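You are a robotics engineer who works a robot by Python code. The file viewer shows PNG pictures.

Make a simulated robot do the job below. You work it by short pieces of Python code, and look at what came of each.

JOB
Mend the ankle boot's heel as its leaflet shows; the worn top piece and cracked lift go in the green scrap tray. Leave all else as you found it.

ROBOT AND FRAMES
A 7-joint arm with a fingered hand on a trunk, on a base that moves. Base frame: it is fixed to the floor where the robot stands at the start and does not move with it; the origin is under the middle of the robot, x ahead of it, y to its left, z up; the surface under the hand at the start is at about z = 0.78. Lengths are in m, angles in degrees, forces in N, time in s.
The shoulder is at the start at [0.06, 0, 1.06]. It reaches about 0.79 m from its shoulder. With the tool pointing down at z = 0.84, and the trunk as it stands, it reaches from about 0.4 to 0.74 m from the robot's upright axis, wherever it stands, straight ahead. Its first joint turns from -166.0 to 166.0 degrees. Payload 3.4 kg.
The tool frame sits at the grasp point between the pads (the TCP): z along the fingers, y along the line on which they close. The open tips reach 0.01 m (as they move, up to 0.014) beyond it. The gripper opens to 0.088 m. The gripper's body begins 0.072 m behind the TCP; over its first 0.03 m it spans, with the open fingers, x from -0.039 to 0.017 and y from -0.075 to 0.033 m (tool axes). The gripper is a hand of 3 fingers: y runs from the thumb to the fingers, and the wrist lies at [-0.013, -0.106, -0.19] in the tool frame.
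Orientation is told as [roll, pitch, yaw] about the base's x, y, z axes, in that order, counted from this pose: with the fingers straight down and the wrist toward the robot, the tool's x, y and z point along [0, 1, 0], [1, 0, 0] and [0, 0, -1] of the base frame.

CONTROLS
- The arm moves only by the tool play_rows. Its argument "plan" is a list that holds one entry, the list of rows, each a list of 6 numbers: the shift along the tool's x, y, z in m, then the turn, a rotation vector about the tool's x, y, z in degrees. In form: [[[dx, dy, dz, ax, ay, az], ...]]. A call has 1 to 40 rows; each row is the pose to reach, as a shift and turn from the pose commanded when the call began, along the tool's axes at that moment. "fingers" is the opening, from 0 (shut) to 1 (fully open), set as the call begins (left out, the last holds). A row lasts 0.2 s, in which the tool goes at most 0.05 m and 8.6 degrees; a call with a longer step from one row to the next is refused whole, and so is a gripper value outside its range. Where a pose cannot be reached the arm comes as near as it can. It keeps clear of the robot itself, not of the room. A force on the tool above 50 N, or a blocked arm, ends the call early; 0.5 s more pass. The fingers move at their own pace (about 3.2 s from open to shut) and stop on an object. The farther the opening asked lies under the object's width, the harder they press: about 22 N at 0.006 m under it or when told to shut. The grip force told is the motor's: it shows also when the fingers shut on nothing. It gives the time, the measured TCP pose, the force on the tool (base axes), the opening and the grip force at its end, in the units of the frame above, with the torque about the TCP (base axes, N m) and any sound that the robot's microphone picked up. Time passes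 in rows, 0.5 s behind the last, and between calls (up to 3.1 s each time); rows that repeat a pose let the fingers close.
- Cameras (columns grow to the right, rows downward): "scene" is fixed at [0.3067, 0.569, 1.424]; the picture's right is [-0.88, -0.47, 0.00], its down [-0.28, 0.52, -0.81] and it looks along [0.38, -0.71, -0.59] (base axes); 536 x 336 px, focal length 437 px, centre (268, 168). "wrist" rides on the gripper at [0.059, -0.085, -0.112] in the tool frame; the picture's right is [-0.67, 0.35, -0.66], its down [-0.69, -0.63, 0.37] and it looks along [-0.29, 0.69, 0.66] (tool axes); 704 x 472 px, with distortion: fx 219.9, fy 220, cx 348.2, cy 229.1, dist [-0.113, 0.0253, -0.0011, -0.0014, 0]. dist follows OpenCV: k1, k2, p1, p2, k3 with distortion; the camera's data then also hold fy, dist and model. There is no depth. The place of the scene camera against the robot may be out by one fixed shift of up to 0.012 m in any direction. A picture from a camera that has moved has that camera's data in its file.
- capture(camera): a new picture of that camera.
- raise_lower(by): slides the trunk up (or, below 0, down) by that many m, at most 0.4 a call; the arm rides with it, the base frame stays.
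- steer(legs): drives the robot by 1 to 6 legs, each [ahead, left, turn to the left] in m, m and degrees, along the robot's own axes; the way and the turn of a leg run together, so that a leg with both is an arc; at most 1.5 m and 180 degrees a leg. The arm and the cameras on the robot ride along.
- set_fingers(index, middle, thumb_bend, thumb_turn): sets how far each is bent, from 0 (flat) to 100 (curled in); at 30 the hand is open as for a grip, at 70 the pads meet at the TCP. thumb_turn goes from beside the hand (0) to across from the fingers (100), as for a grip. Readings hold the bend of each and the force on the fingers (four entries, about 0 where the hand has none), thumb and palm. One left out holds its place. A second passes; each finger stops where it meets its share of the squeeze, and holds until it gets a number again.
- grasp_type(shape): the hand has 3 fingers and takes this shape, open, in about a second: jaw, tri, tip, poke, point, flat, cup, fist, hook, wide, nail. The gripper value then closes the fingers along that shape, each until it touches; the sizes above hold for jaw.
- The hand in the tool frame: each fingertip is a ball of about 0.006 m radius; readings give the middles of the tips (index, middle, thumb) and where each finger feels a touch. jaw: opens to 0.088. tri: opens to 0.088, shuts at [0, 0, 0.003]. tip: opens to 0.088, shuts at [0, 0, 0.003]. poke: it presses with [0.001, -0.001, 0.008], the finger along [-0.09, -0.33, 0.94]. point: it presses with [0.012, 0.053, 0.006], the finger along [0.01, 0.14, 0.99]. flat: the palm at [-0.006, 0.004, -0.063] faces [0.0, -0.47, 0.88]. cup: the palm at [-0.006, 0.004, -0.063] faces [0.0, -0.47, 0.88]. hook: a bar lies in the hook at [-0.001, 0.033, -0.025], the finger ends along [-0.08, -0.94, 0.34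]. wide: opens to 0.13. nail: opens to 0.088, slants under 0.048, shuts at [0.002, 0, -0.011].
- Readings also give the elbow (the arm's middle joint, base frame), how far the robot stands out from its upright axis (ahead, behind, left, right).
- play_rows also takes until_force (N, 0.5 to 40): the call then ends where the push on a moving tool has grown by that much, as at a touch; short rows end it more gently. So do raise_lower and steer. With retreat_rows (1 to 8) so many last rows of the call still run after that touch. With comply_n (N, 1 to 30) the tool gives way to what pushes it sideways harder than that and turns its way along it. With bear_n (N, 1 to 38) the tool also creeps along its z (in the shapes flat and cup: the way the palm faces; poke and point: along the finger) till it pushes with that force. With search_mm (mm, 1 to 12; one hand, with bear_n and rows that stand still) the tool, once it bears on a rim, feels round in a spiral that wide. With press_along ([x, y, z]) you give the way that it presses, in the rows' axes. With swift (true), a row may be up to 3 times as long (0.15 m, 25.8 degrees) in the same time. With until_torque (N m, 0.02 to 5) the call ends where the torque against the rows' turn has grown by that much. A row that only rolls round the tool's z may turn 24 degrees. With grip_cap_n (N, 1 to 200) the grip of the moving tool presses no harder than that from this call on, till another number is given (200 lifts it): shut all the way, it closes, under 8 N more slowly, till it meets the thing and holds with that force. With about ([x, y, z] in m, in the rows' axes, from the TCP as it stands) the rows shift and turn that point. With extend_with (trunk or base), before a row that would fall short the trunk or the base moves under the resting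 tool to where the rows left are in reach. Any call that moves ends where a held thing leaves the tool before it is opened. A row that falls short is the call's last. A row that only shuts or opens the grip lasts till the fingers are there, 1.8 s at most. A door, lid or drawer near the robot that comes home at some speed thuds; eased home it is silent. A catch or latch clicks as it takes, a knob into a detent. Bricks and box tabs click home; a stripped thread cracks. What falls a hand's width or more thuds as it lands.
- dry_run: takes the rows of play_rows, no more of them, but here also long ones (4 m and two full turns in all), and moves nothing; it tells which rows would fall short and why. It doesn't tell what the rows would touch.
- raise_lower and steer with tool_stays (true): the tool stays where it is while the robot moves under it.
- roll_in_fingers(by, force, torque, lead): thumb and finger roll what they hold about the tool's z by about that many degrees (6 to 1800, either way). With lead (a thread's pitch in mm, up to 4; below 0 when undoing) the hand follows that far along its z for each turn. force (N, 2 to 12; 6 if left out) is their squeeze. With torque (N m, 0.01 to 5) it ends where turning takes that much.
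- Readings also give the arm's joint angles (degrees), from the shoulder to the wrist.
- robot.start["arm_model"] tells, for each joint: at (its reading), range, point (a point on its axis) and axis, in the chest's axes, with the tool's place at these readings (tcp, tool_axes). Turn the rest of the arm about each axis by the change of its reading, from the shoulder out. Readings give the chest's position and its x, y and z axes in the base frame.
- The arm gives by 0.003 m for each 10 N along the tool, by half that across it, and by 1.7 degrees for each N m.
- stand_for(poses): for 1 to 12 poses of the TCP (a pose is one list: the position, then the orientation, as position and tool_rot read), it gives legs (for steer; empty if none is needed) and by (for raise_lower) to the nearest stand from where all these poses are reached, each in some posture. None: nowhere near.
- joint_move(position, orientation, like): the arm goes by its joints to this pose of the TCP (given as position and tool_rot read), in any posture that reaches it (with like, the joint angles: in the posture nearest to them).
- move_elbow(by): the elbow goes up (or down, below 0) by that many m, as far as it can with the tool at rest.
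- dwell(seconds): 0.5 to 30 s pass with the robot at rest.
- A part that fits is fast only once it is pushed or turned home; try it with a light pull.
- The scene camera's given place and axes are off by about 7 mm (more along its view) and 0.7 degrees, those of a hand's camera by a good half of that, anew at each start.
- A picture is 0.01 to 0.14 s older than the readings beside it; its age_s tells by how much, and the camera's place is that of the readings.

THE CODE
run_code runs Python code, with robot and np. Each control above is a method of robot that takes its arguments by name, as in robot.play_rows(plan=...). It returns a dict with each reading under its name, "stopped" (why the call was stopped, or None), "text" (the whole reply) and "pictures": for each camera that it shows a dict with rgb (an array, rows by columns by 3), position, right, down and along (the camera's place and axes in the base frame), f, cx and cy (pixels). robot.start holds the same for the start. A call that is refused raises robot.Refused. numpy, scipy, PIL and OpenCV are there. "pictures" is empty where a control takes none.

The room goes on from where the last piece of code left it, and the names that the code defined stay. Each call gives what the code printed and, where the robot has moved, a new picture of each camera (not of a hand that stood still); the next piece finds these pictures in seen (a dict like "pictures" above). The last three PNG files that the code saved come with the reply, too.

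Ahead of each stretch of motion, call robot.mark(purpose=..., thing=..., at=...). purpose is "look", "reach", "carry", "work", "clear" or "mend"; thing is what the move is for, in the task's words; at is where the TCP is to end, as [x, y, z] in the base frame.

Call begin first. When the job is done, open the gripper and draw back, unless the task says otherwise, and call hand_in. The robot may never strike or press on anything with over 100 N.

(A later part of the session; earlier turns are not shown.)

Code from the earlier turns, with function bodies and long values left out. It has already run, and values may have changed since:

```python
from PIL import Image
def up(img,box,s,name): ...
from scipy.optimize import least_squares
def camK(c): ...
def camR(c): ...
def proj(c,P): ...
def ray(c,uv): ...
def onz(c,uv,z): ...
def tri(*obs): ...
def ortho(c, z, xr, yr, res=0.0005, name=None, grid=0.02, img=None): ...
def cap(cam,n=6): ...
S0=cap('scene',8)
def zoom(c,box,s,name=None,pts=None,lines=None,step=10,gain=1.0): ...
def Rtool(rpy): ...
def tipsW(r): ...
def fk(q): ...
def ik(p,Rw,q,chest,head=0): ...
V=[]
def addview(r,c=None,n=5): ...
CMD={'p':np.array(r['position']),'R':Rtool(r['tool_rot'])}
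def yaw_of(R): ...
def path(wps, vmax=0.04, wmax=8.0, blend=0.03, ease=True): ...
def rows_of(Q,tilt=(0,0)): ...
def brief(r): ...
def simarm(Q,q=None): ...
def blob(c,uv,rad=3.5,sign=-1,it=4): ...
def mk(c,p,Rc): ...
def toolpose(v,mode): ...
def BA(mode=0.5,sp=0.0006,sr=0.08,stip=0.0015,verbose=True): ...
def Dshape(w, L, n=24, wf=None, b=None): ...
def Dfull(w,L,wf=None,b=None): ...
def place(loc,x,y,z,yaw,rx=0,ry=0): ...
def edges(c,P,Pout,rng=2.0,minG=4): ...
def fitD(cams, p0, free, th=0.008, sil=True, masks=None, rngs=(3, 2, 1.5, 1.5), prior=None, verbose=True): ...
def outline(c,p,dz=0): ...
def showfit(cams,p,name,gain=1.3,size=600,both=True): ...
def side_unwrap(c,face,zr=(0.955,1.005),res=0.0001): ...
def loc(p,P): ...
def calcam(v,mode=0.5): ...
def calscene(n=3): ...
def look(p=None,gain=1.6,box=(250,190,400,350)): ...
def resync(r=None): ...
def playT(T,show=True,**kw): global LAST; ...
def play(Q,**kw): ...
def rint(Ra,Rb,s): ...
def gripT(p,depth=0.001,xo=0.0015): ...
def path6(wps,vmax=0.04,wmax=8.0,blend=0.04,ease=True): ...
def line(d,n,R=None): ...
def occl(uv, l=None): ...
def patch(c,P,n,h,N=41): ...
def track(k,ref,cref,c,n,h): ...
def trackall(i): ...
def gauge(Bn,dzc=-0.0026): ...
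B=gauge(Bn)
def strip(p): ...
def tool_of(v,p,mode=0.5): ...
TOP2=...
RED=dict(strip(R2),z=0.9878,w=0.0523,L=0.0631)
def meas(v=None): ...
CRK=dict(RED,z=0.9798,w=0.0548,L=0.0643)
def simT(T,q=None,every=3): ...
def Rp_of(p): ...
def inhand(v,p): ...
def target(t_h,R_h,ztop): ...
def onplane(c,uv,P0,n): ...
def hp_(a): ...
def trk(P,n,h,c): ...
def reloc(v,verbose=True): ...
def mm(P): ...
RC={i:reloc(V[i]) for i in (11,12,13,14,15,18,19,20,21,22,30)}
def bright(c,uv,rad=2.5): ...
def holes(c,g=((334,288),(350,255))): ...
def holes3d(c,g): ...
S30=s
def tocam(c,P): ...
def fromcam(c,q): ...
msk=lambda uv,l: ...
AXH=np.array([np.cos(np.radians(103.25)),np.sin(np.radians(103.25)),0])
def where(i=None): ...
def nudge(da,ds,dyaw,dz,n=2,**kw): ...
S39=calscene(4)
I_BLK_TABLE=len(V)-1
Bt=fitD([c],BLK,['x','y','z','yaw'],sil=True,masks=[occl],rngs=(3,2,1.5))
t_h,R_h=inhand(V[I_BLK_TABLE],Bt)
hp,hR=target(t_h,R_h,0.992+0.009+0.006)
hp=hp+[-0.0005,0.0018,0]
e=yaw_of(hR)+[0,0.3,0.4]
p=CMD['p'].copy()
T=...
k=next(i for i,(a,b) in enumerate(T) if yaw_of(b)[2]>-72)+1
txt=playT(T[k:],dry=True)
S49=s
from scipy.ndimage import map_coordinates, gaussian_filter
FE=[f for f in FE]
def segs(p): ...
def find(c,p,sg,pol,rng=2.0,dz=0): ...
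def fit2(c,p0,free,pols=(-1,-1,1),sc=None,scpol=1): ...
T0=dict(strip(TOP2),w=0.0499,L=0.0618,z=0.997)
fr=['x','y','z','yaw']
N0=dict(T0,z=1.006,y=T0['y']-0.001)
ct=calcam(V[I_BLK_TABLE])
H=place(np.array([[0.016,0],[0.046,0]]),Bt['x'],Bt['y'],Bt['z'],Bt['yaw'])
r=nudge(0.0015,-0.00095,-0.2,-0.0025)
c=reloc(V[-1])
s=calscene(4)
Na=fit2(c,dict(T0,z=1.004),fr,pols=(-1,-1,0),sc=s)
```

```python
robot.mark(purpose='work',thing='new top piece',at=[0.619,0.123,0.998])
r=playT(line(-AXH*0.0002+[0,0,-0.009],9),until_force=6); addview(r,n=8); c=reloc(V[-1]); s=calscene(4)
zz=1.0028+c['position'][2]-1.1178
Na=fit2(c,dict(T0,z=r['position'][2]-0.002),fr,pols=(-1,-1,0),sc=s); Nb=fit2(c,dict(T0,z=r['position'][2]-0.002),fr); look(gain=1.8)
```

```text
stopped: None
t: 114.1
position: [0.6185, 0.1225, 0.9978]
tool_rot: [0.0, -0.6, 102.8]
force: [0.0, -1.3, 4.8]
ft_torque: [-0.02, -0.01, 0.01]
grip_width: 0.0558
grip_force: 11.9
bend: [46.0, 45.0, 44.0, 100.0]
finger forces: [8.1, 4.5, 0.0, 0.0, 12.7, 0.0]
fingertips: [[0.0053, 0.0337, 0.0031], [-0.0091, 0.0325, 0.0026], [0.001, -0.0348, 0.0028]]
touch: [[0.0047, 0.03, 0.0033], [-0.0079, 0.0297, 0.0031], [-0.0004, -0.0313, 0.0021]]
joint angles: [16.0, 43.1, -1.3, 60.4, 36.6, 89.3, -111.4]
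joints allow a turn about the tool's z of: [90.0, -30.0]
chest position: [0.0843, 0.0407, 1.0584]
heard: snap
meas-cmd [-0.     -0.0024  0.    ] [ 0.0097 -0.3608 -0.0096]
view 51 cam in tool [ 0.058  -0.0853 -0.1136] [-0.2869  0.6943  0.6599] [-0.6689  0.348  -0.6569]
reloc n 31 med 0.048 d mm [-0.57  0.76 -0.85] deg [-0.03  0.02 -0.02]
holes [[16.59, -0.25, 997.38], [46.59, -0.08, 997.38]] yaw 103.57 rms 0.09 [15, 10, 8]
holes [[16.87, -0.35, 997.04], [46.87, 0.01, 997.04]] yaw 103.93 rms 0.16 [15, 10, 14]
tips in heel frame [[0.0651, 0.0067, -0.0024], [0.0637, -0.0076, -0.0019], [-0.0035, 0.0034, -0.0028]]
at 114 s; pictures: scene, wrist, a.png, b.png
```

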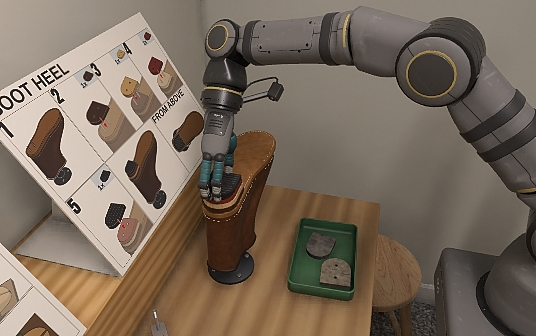

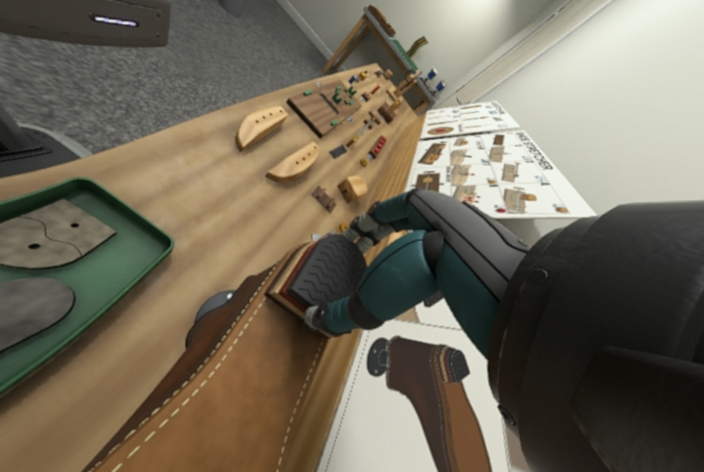

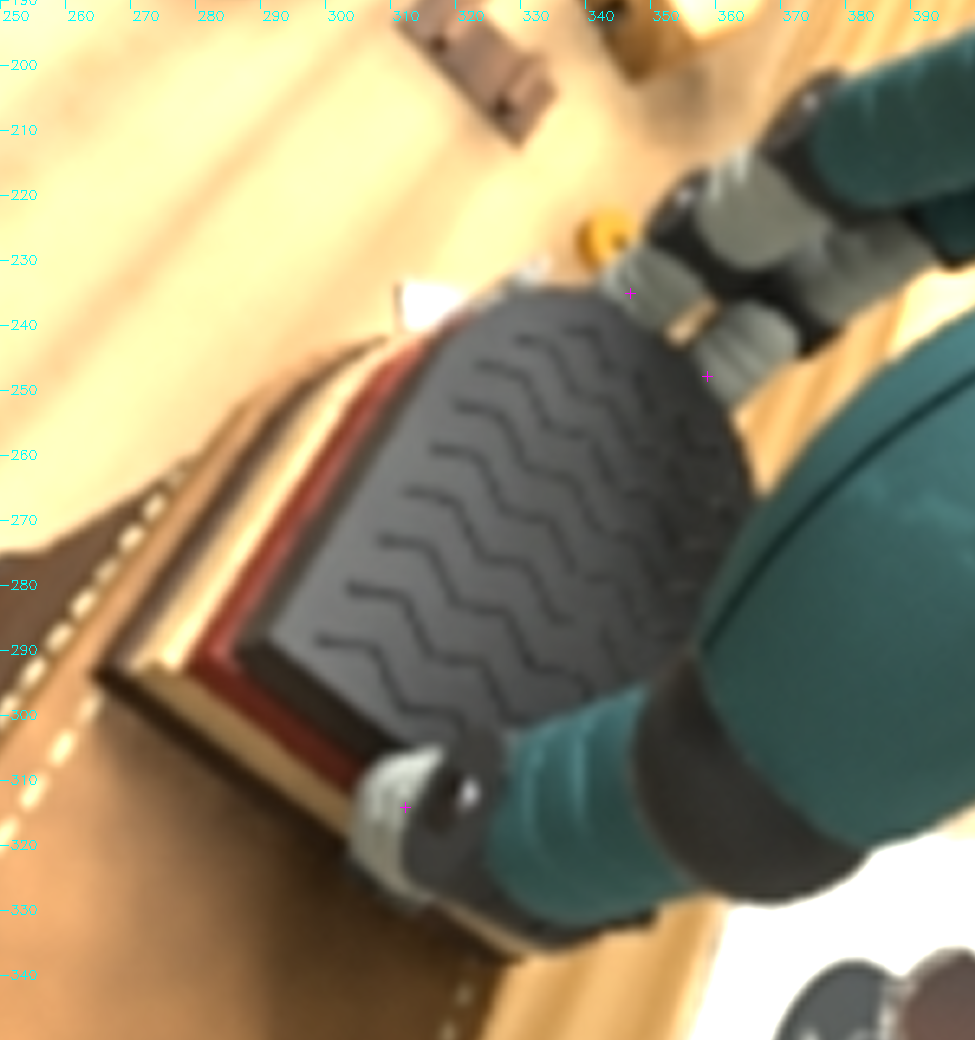

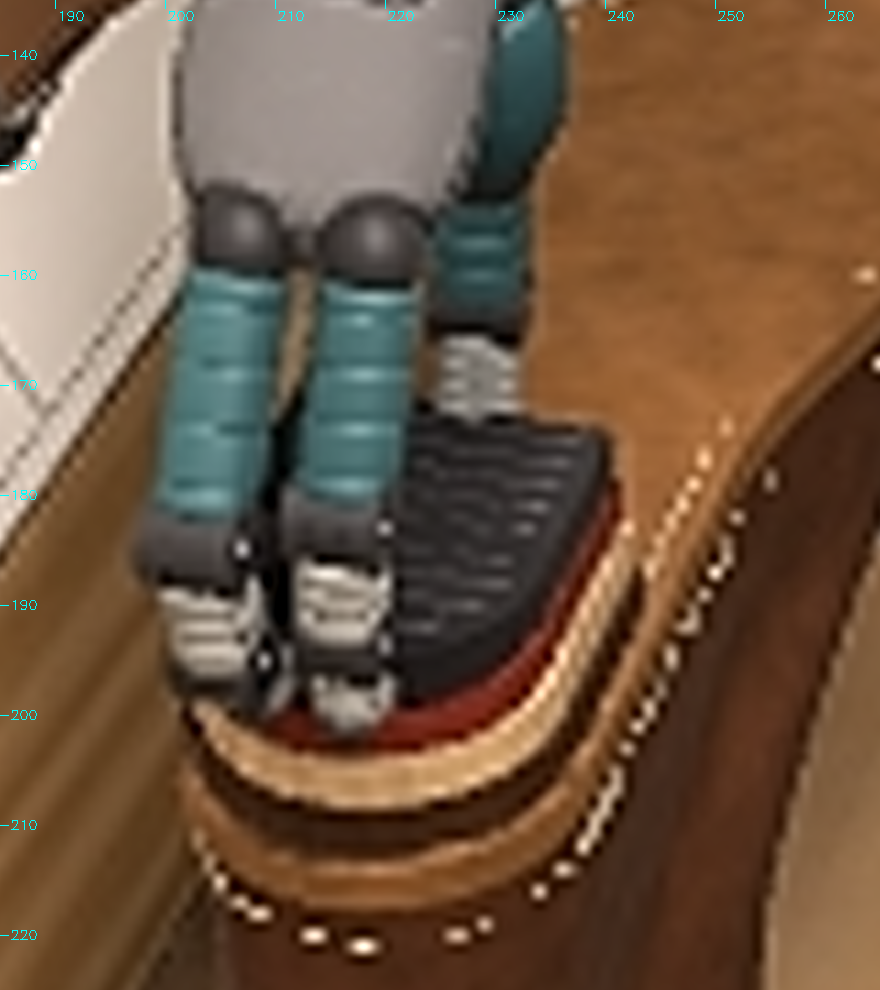

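```python
p=CMD['p'].copy(); Rt=CMD['R']
r=playT(line([0,0,-0.0035],3),until_force=10,show=False); print(r['stopped'],r['position'],r['force'],[l for l in r['text'].split('\n') if 'heard' in l])
assert not r['stopped']
robot.mark(purpose='work',thing='new top piece',at=[float(x) for x in p+[0,0,0.002]])
r=playT([(p+[0,0,z],Rt) for z in (-0.001,0.0015,0.003,0.0038,0.0038)]); addview(r,n=8); c=reloc(V[-1]); s=calscene(4)
Na=fit2(c,T0,fr,pols=(-1,-1,0),sc=s); Nb=fit2(c,T0,fr)
```

```text
meas-cmd [-0.0006 -0.002   0.003 ] [-0.0903 -0.4608 -0.0096]
None [0.6179, 0.1229, 0.9973] [1.6, -0.1, 10.6] []
stopped: None
t: 116.8
position: [0.6199, 0.123, 0.9984]
tool_rot: [0.2, -0.6, 102.7]
force: [1.3, 0.1, -2.7]
ft_torque: [0.03, 0.0, 0.04]
grip_width: 0.0559
grip_force: 11.8
bend: [46.0, 45.0, 44.0, 99.0]
finger forces: [8.0, 3.6, 0.0, 0.1, 11.9, 0.0]
fingertips: [[0.0053, 0.0337, 0.0031], [-0.0091, 0.0325, 0.0026], [0.0003, -0.0364, 0.0027]]
touch: [[0.0053, 0.029, 0.0031], [-0.0087, 0.0293, 0.0028], [0.0011, -0.0319, 0.003]]
joint angles: [16.1, 43.0, -1.2, 60.2, 36.5, 89.6, -111.3]
joints allow a turn about the tool's z of: [90.0, -30.0]
chest position: [0.0852, 0.0397, 1.0598]
meas-cmd [ 0.0014 -0.0019 -0.0032] [ 0.2097 -0.3608 -0.1096]
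view 52 cam in tool [ 0.0602 -0.0851 -0.1135] [-0.2847  0.6953  0.6599] [-0.6663  0.3513 -0.6577]
reloc n 31 med 0.042 d mm [-0.49  0.41 -0.42] deg [ 0.01 -0.06  0.03]
holes [[16.62, -0.22, 997.39], [46.61, -0.02, 997.39]] yaw 103.63 rms 0.09 [15, 10, 8]
holes [[16.87, -0.37, 996.91], [46.87, -0.12, 996.91]] yaw 103.73 rms 0.2 [15, 10, 15]
at 117 s; pictures: scene, wrist
```

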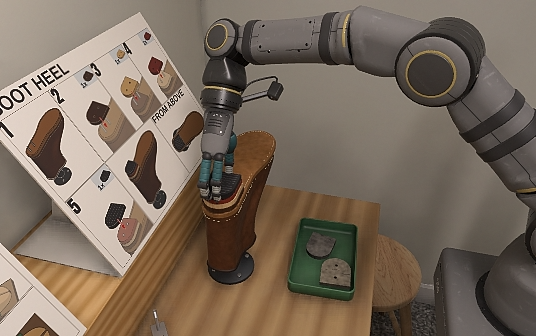

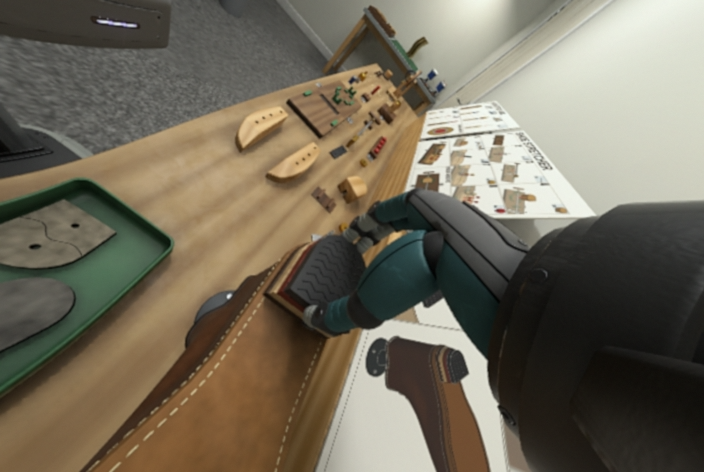

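```python
robot.mark(purpose='clear',thing='new top piece',at=[0.53,0.08,1.10])
r=playT(line([0,0,-0.0015],1)*2,fingers=1.0,show=False); print(r['grip_width'],r['force'],r['finger forces'],[l for l in r['text'].split('\n') if 'heard' in l])
assert r['grip_width']>0.07
p=CMD['p'].copy()
r=playT(path6([np.r_[p[:2],1.06,yaw_of(CMD['R'])],[0.53,0.08,1.10,75]],blend=0.03)); addview(r); s=calscene(5)
zoom(s,(185,120,295,235),9,'a.png',gain=1.4)
c=calcam(V[-1]); m=proj(c,[0.62,0.12,0.98])[0]; zoom(c,(m[0]-60,m[1]-60,m[0]+60,m[1]+60),7,'b.png',gain=1.5)
d=np.abs(s['fl']/s['fl'][:150,:150].mean()-S0['fl']/S0['fl'][:150,:150].mean()).mean(2); Image.fromarray(np.clip(d*500,0,255).astype(np.uint8)).resize((1072,672)).save('c.png')
```

```text
meas-cmd [ 0.0014 -0.0015 -0.0019] [ 0.2097 -0.2608 -0.1096]
0.0762 [-0.4, -0.5, -0.6] [0.0, 0.1, 0.1, 0.1, 0.1, 0.0] []
stopped: None
t: 120.5
position: [0.5295, 0.078, 1.0982]
tool_rot: [-0.2, -0.3, 75.1]
force: [0.2, 0.0, -0.4]
ft_torque: [0.0, 0.01, 0.0]
grip_width: 0.0817
grip_force: 0.1
bend: [30.0, 30.0, 33.0, 97.0]
finger forces: [0.0, 0.0, 0.1, 0.0, 0.1, 0.1]
fingertips: [[0.005, 0.0496, 0.0019], [-0.0091, 0.0498, 0.003], [-0.0004, -0.0506, 0.0009]]
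joint angles: [20.1, 7.7, -6.0, 93.1, 38.7, 80.1, -95.2]
joints allow a turn about the tool's z of: [190.0, -60.0]
chest position: [0.0844, 0.0391, 1.059]
meas-cmd [-0.0005 -0.002  -0.0018] [-0.2 -0.3  0.1]
view 53 cam in tool [ 0.0578 -0.0856 -0.113 ] [-0.2877  0.6942  0.6598] [-0.6691  0.3472 -0.6571]
at 123 s; pictures: scene, wrist, a.png, b.png, c.png
```

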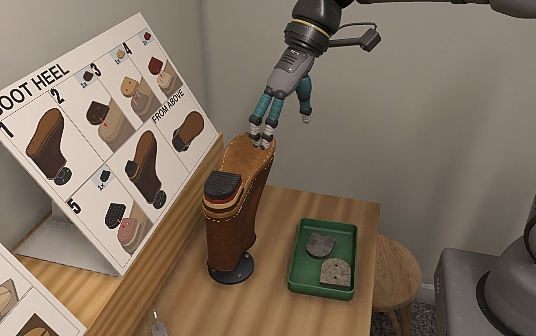

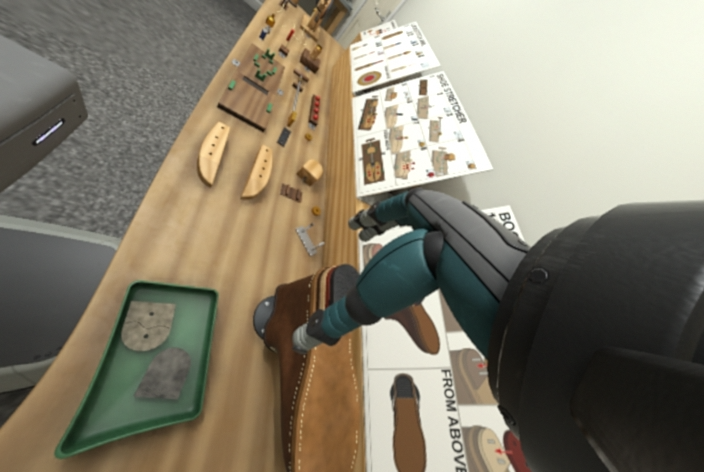

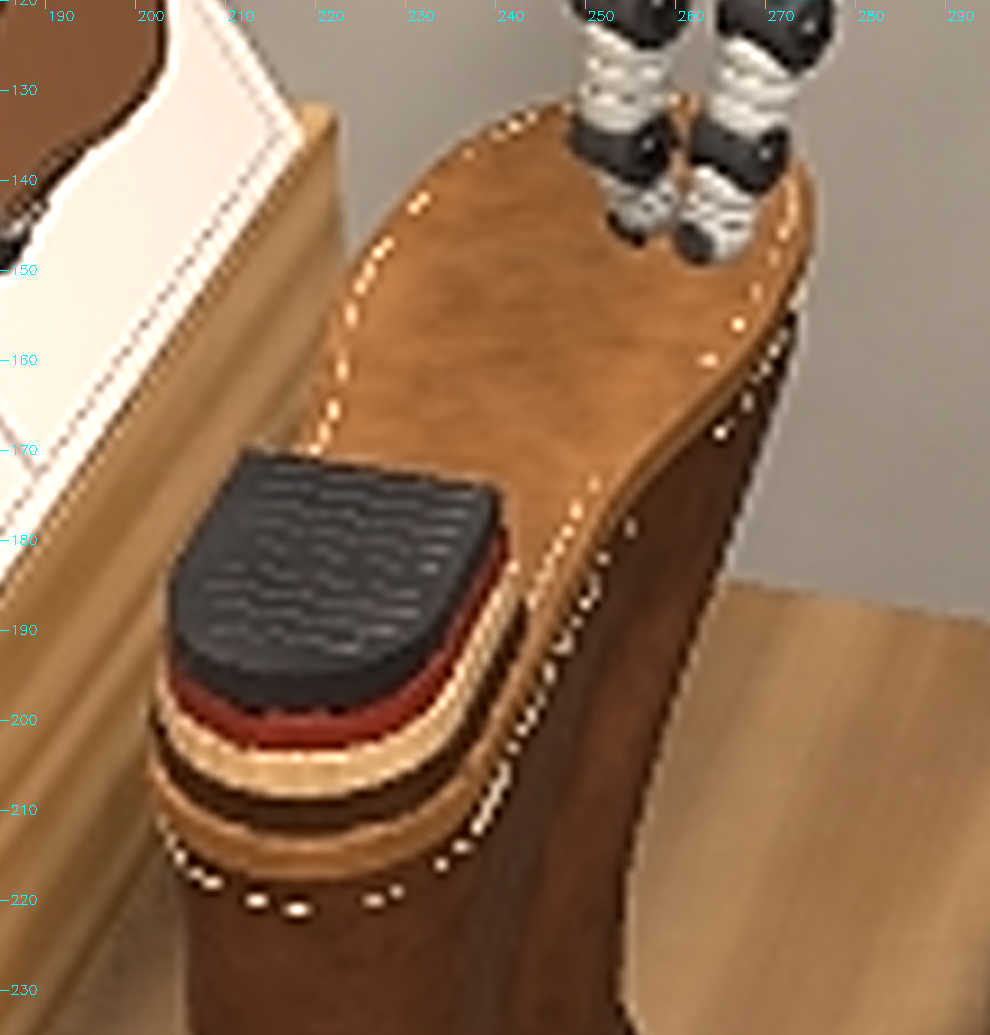

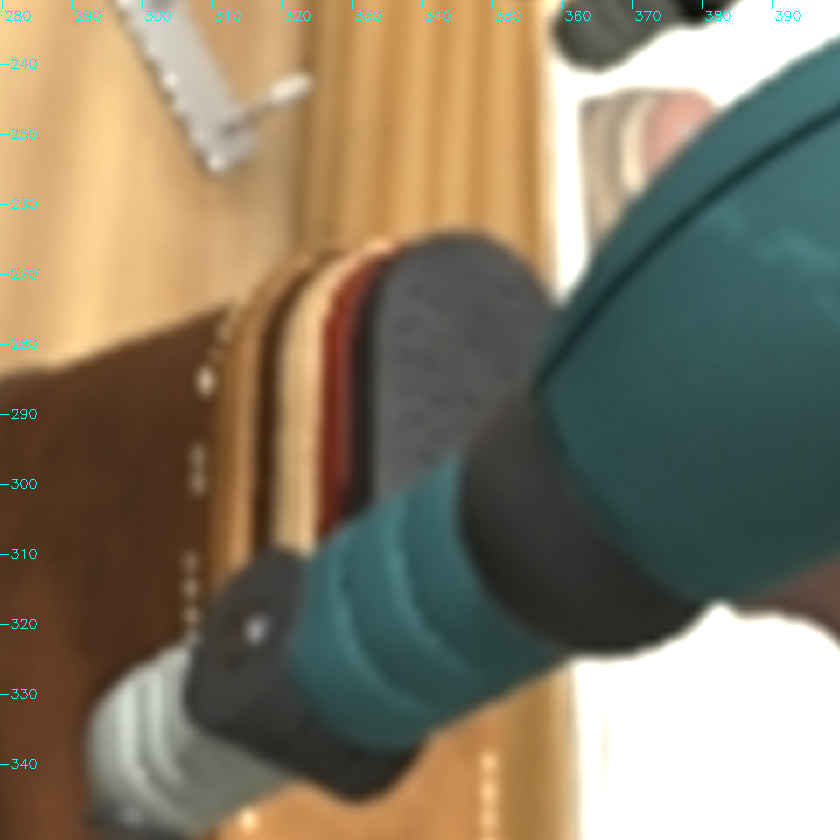

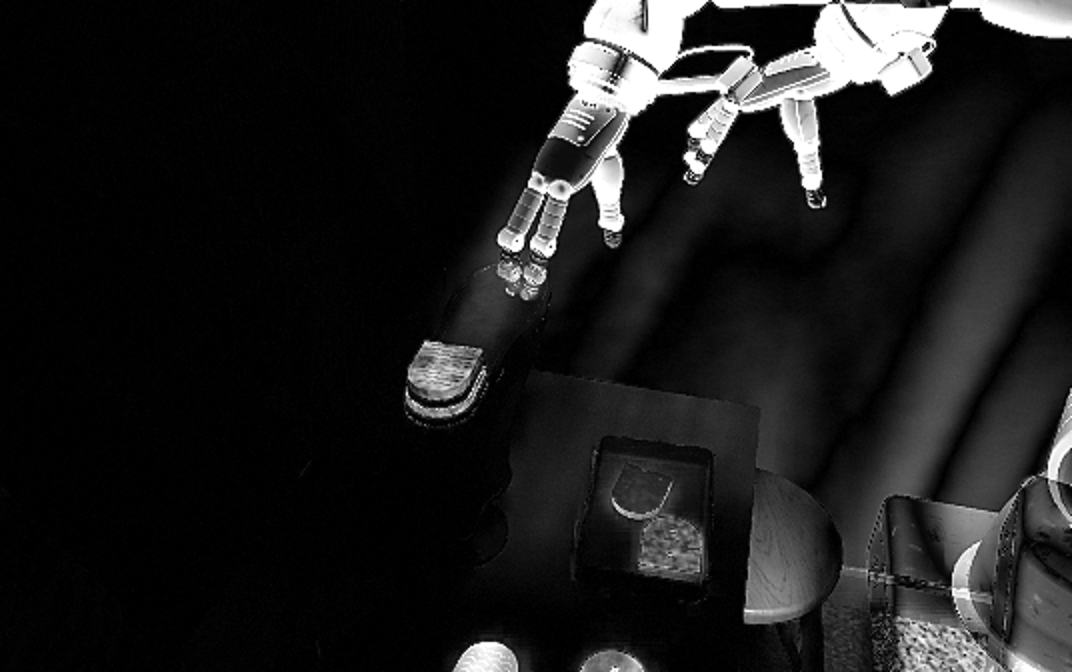

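Request:
hand_in()

```text
Handed in.
```

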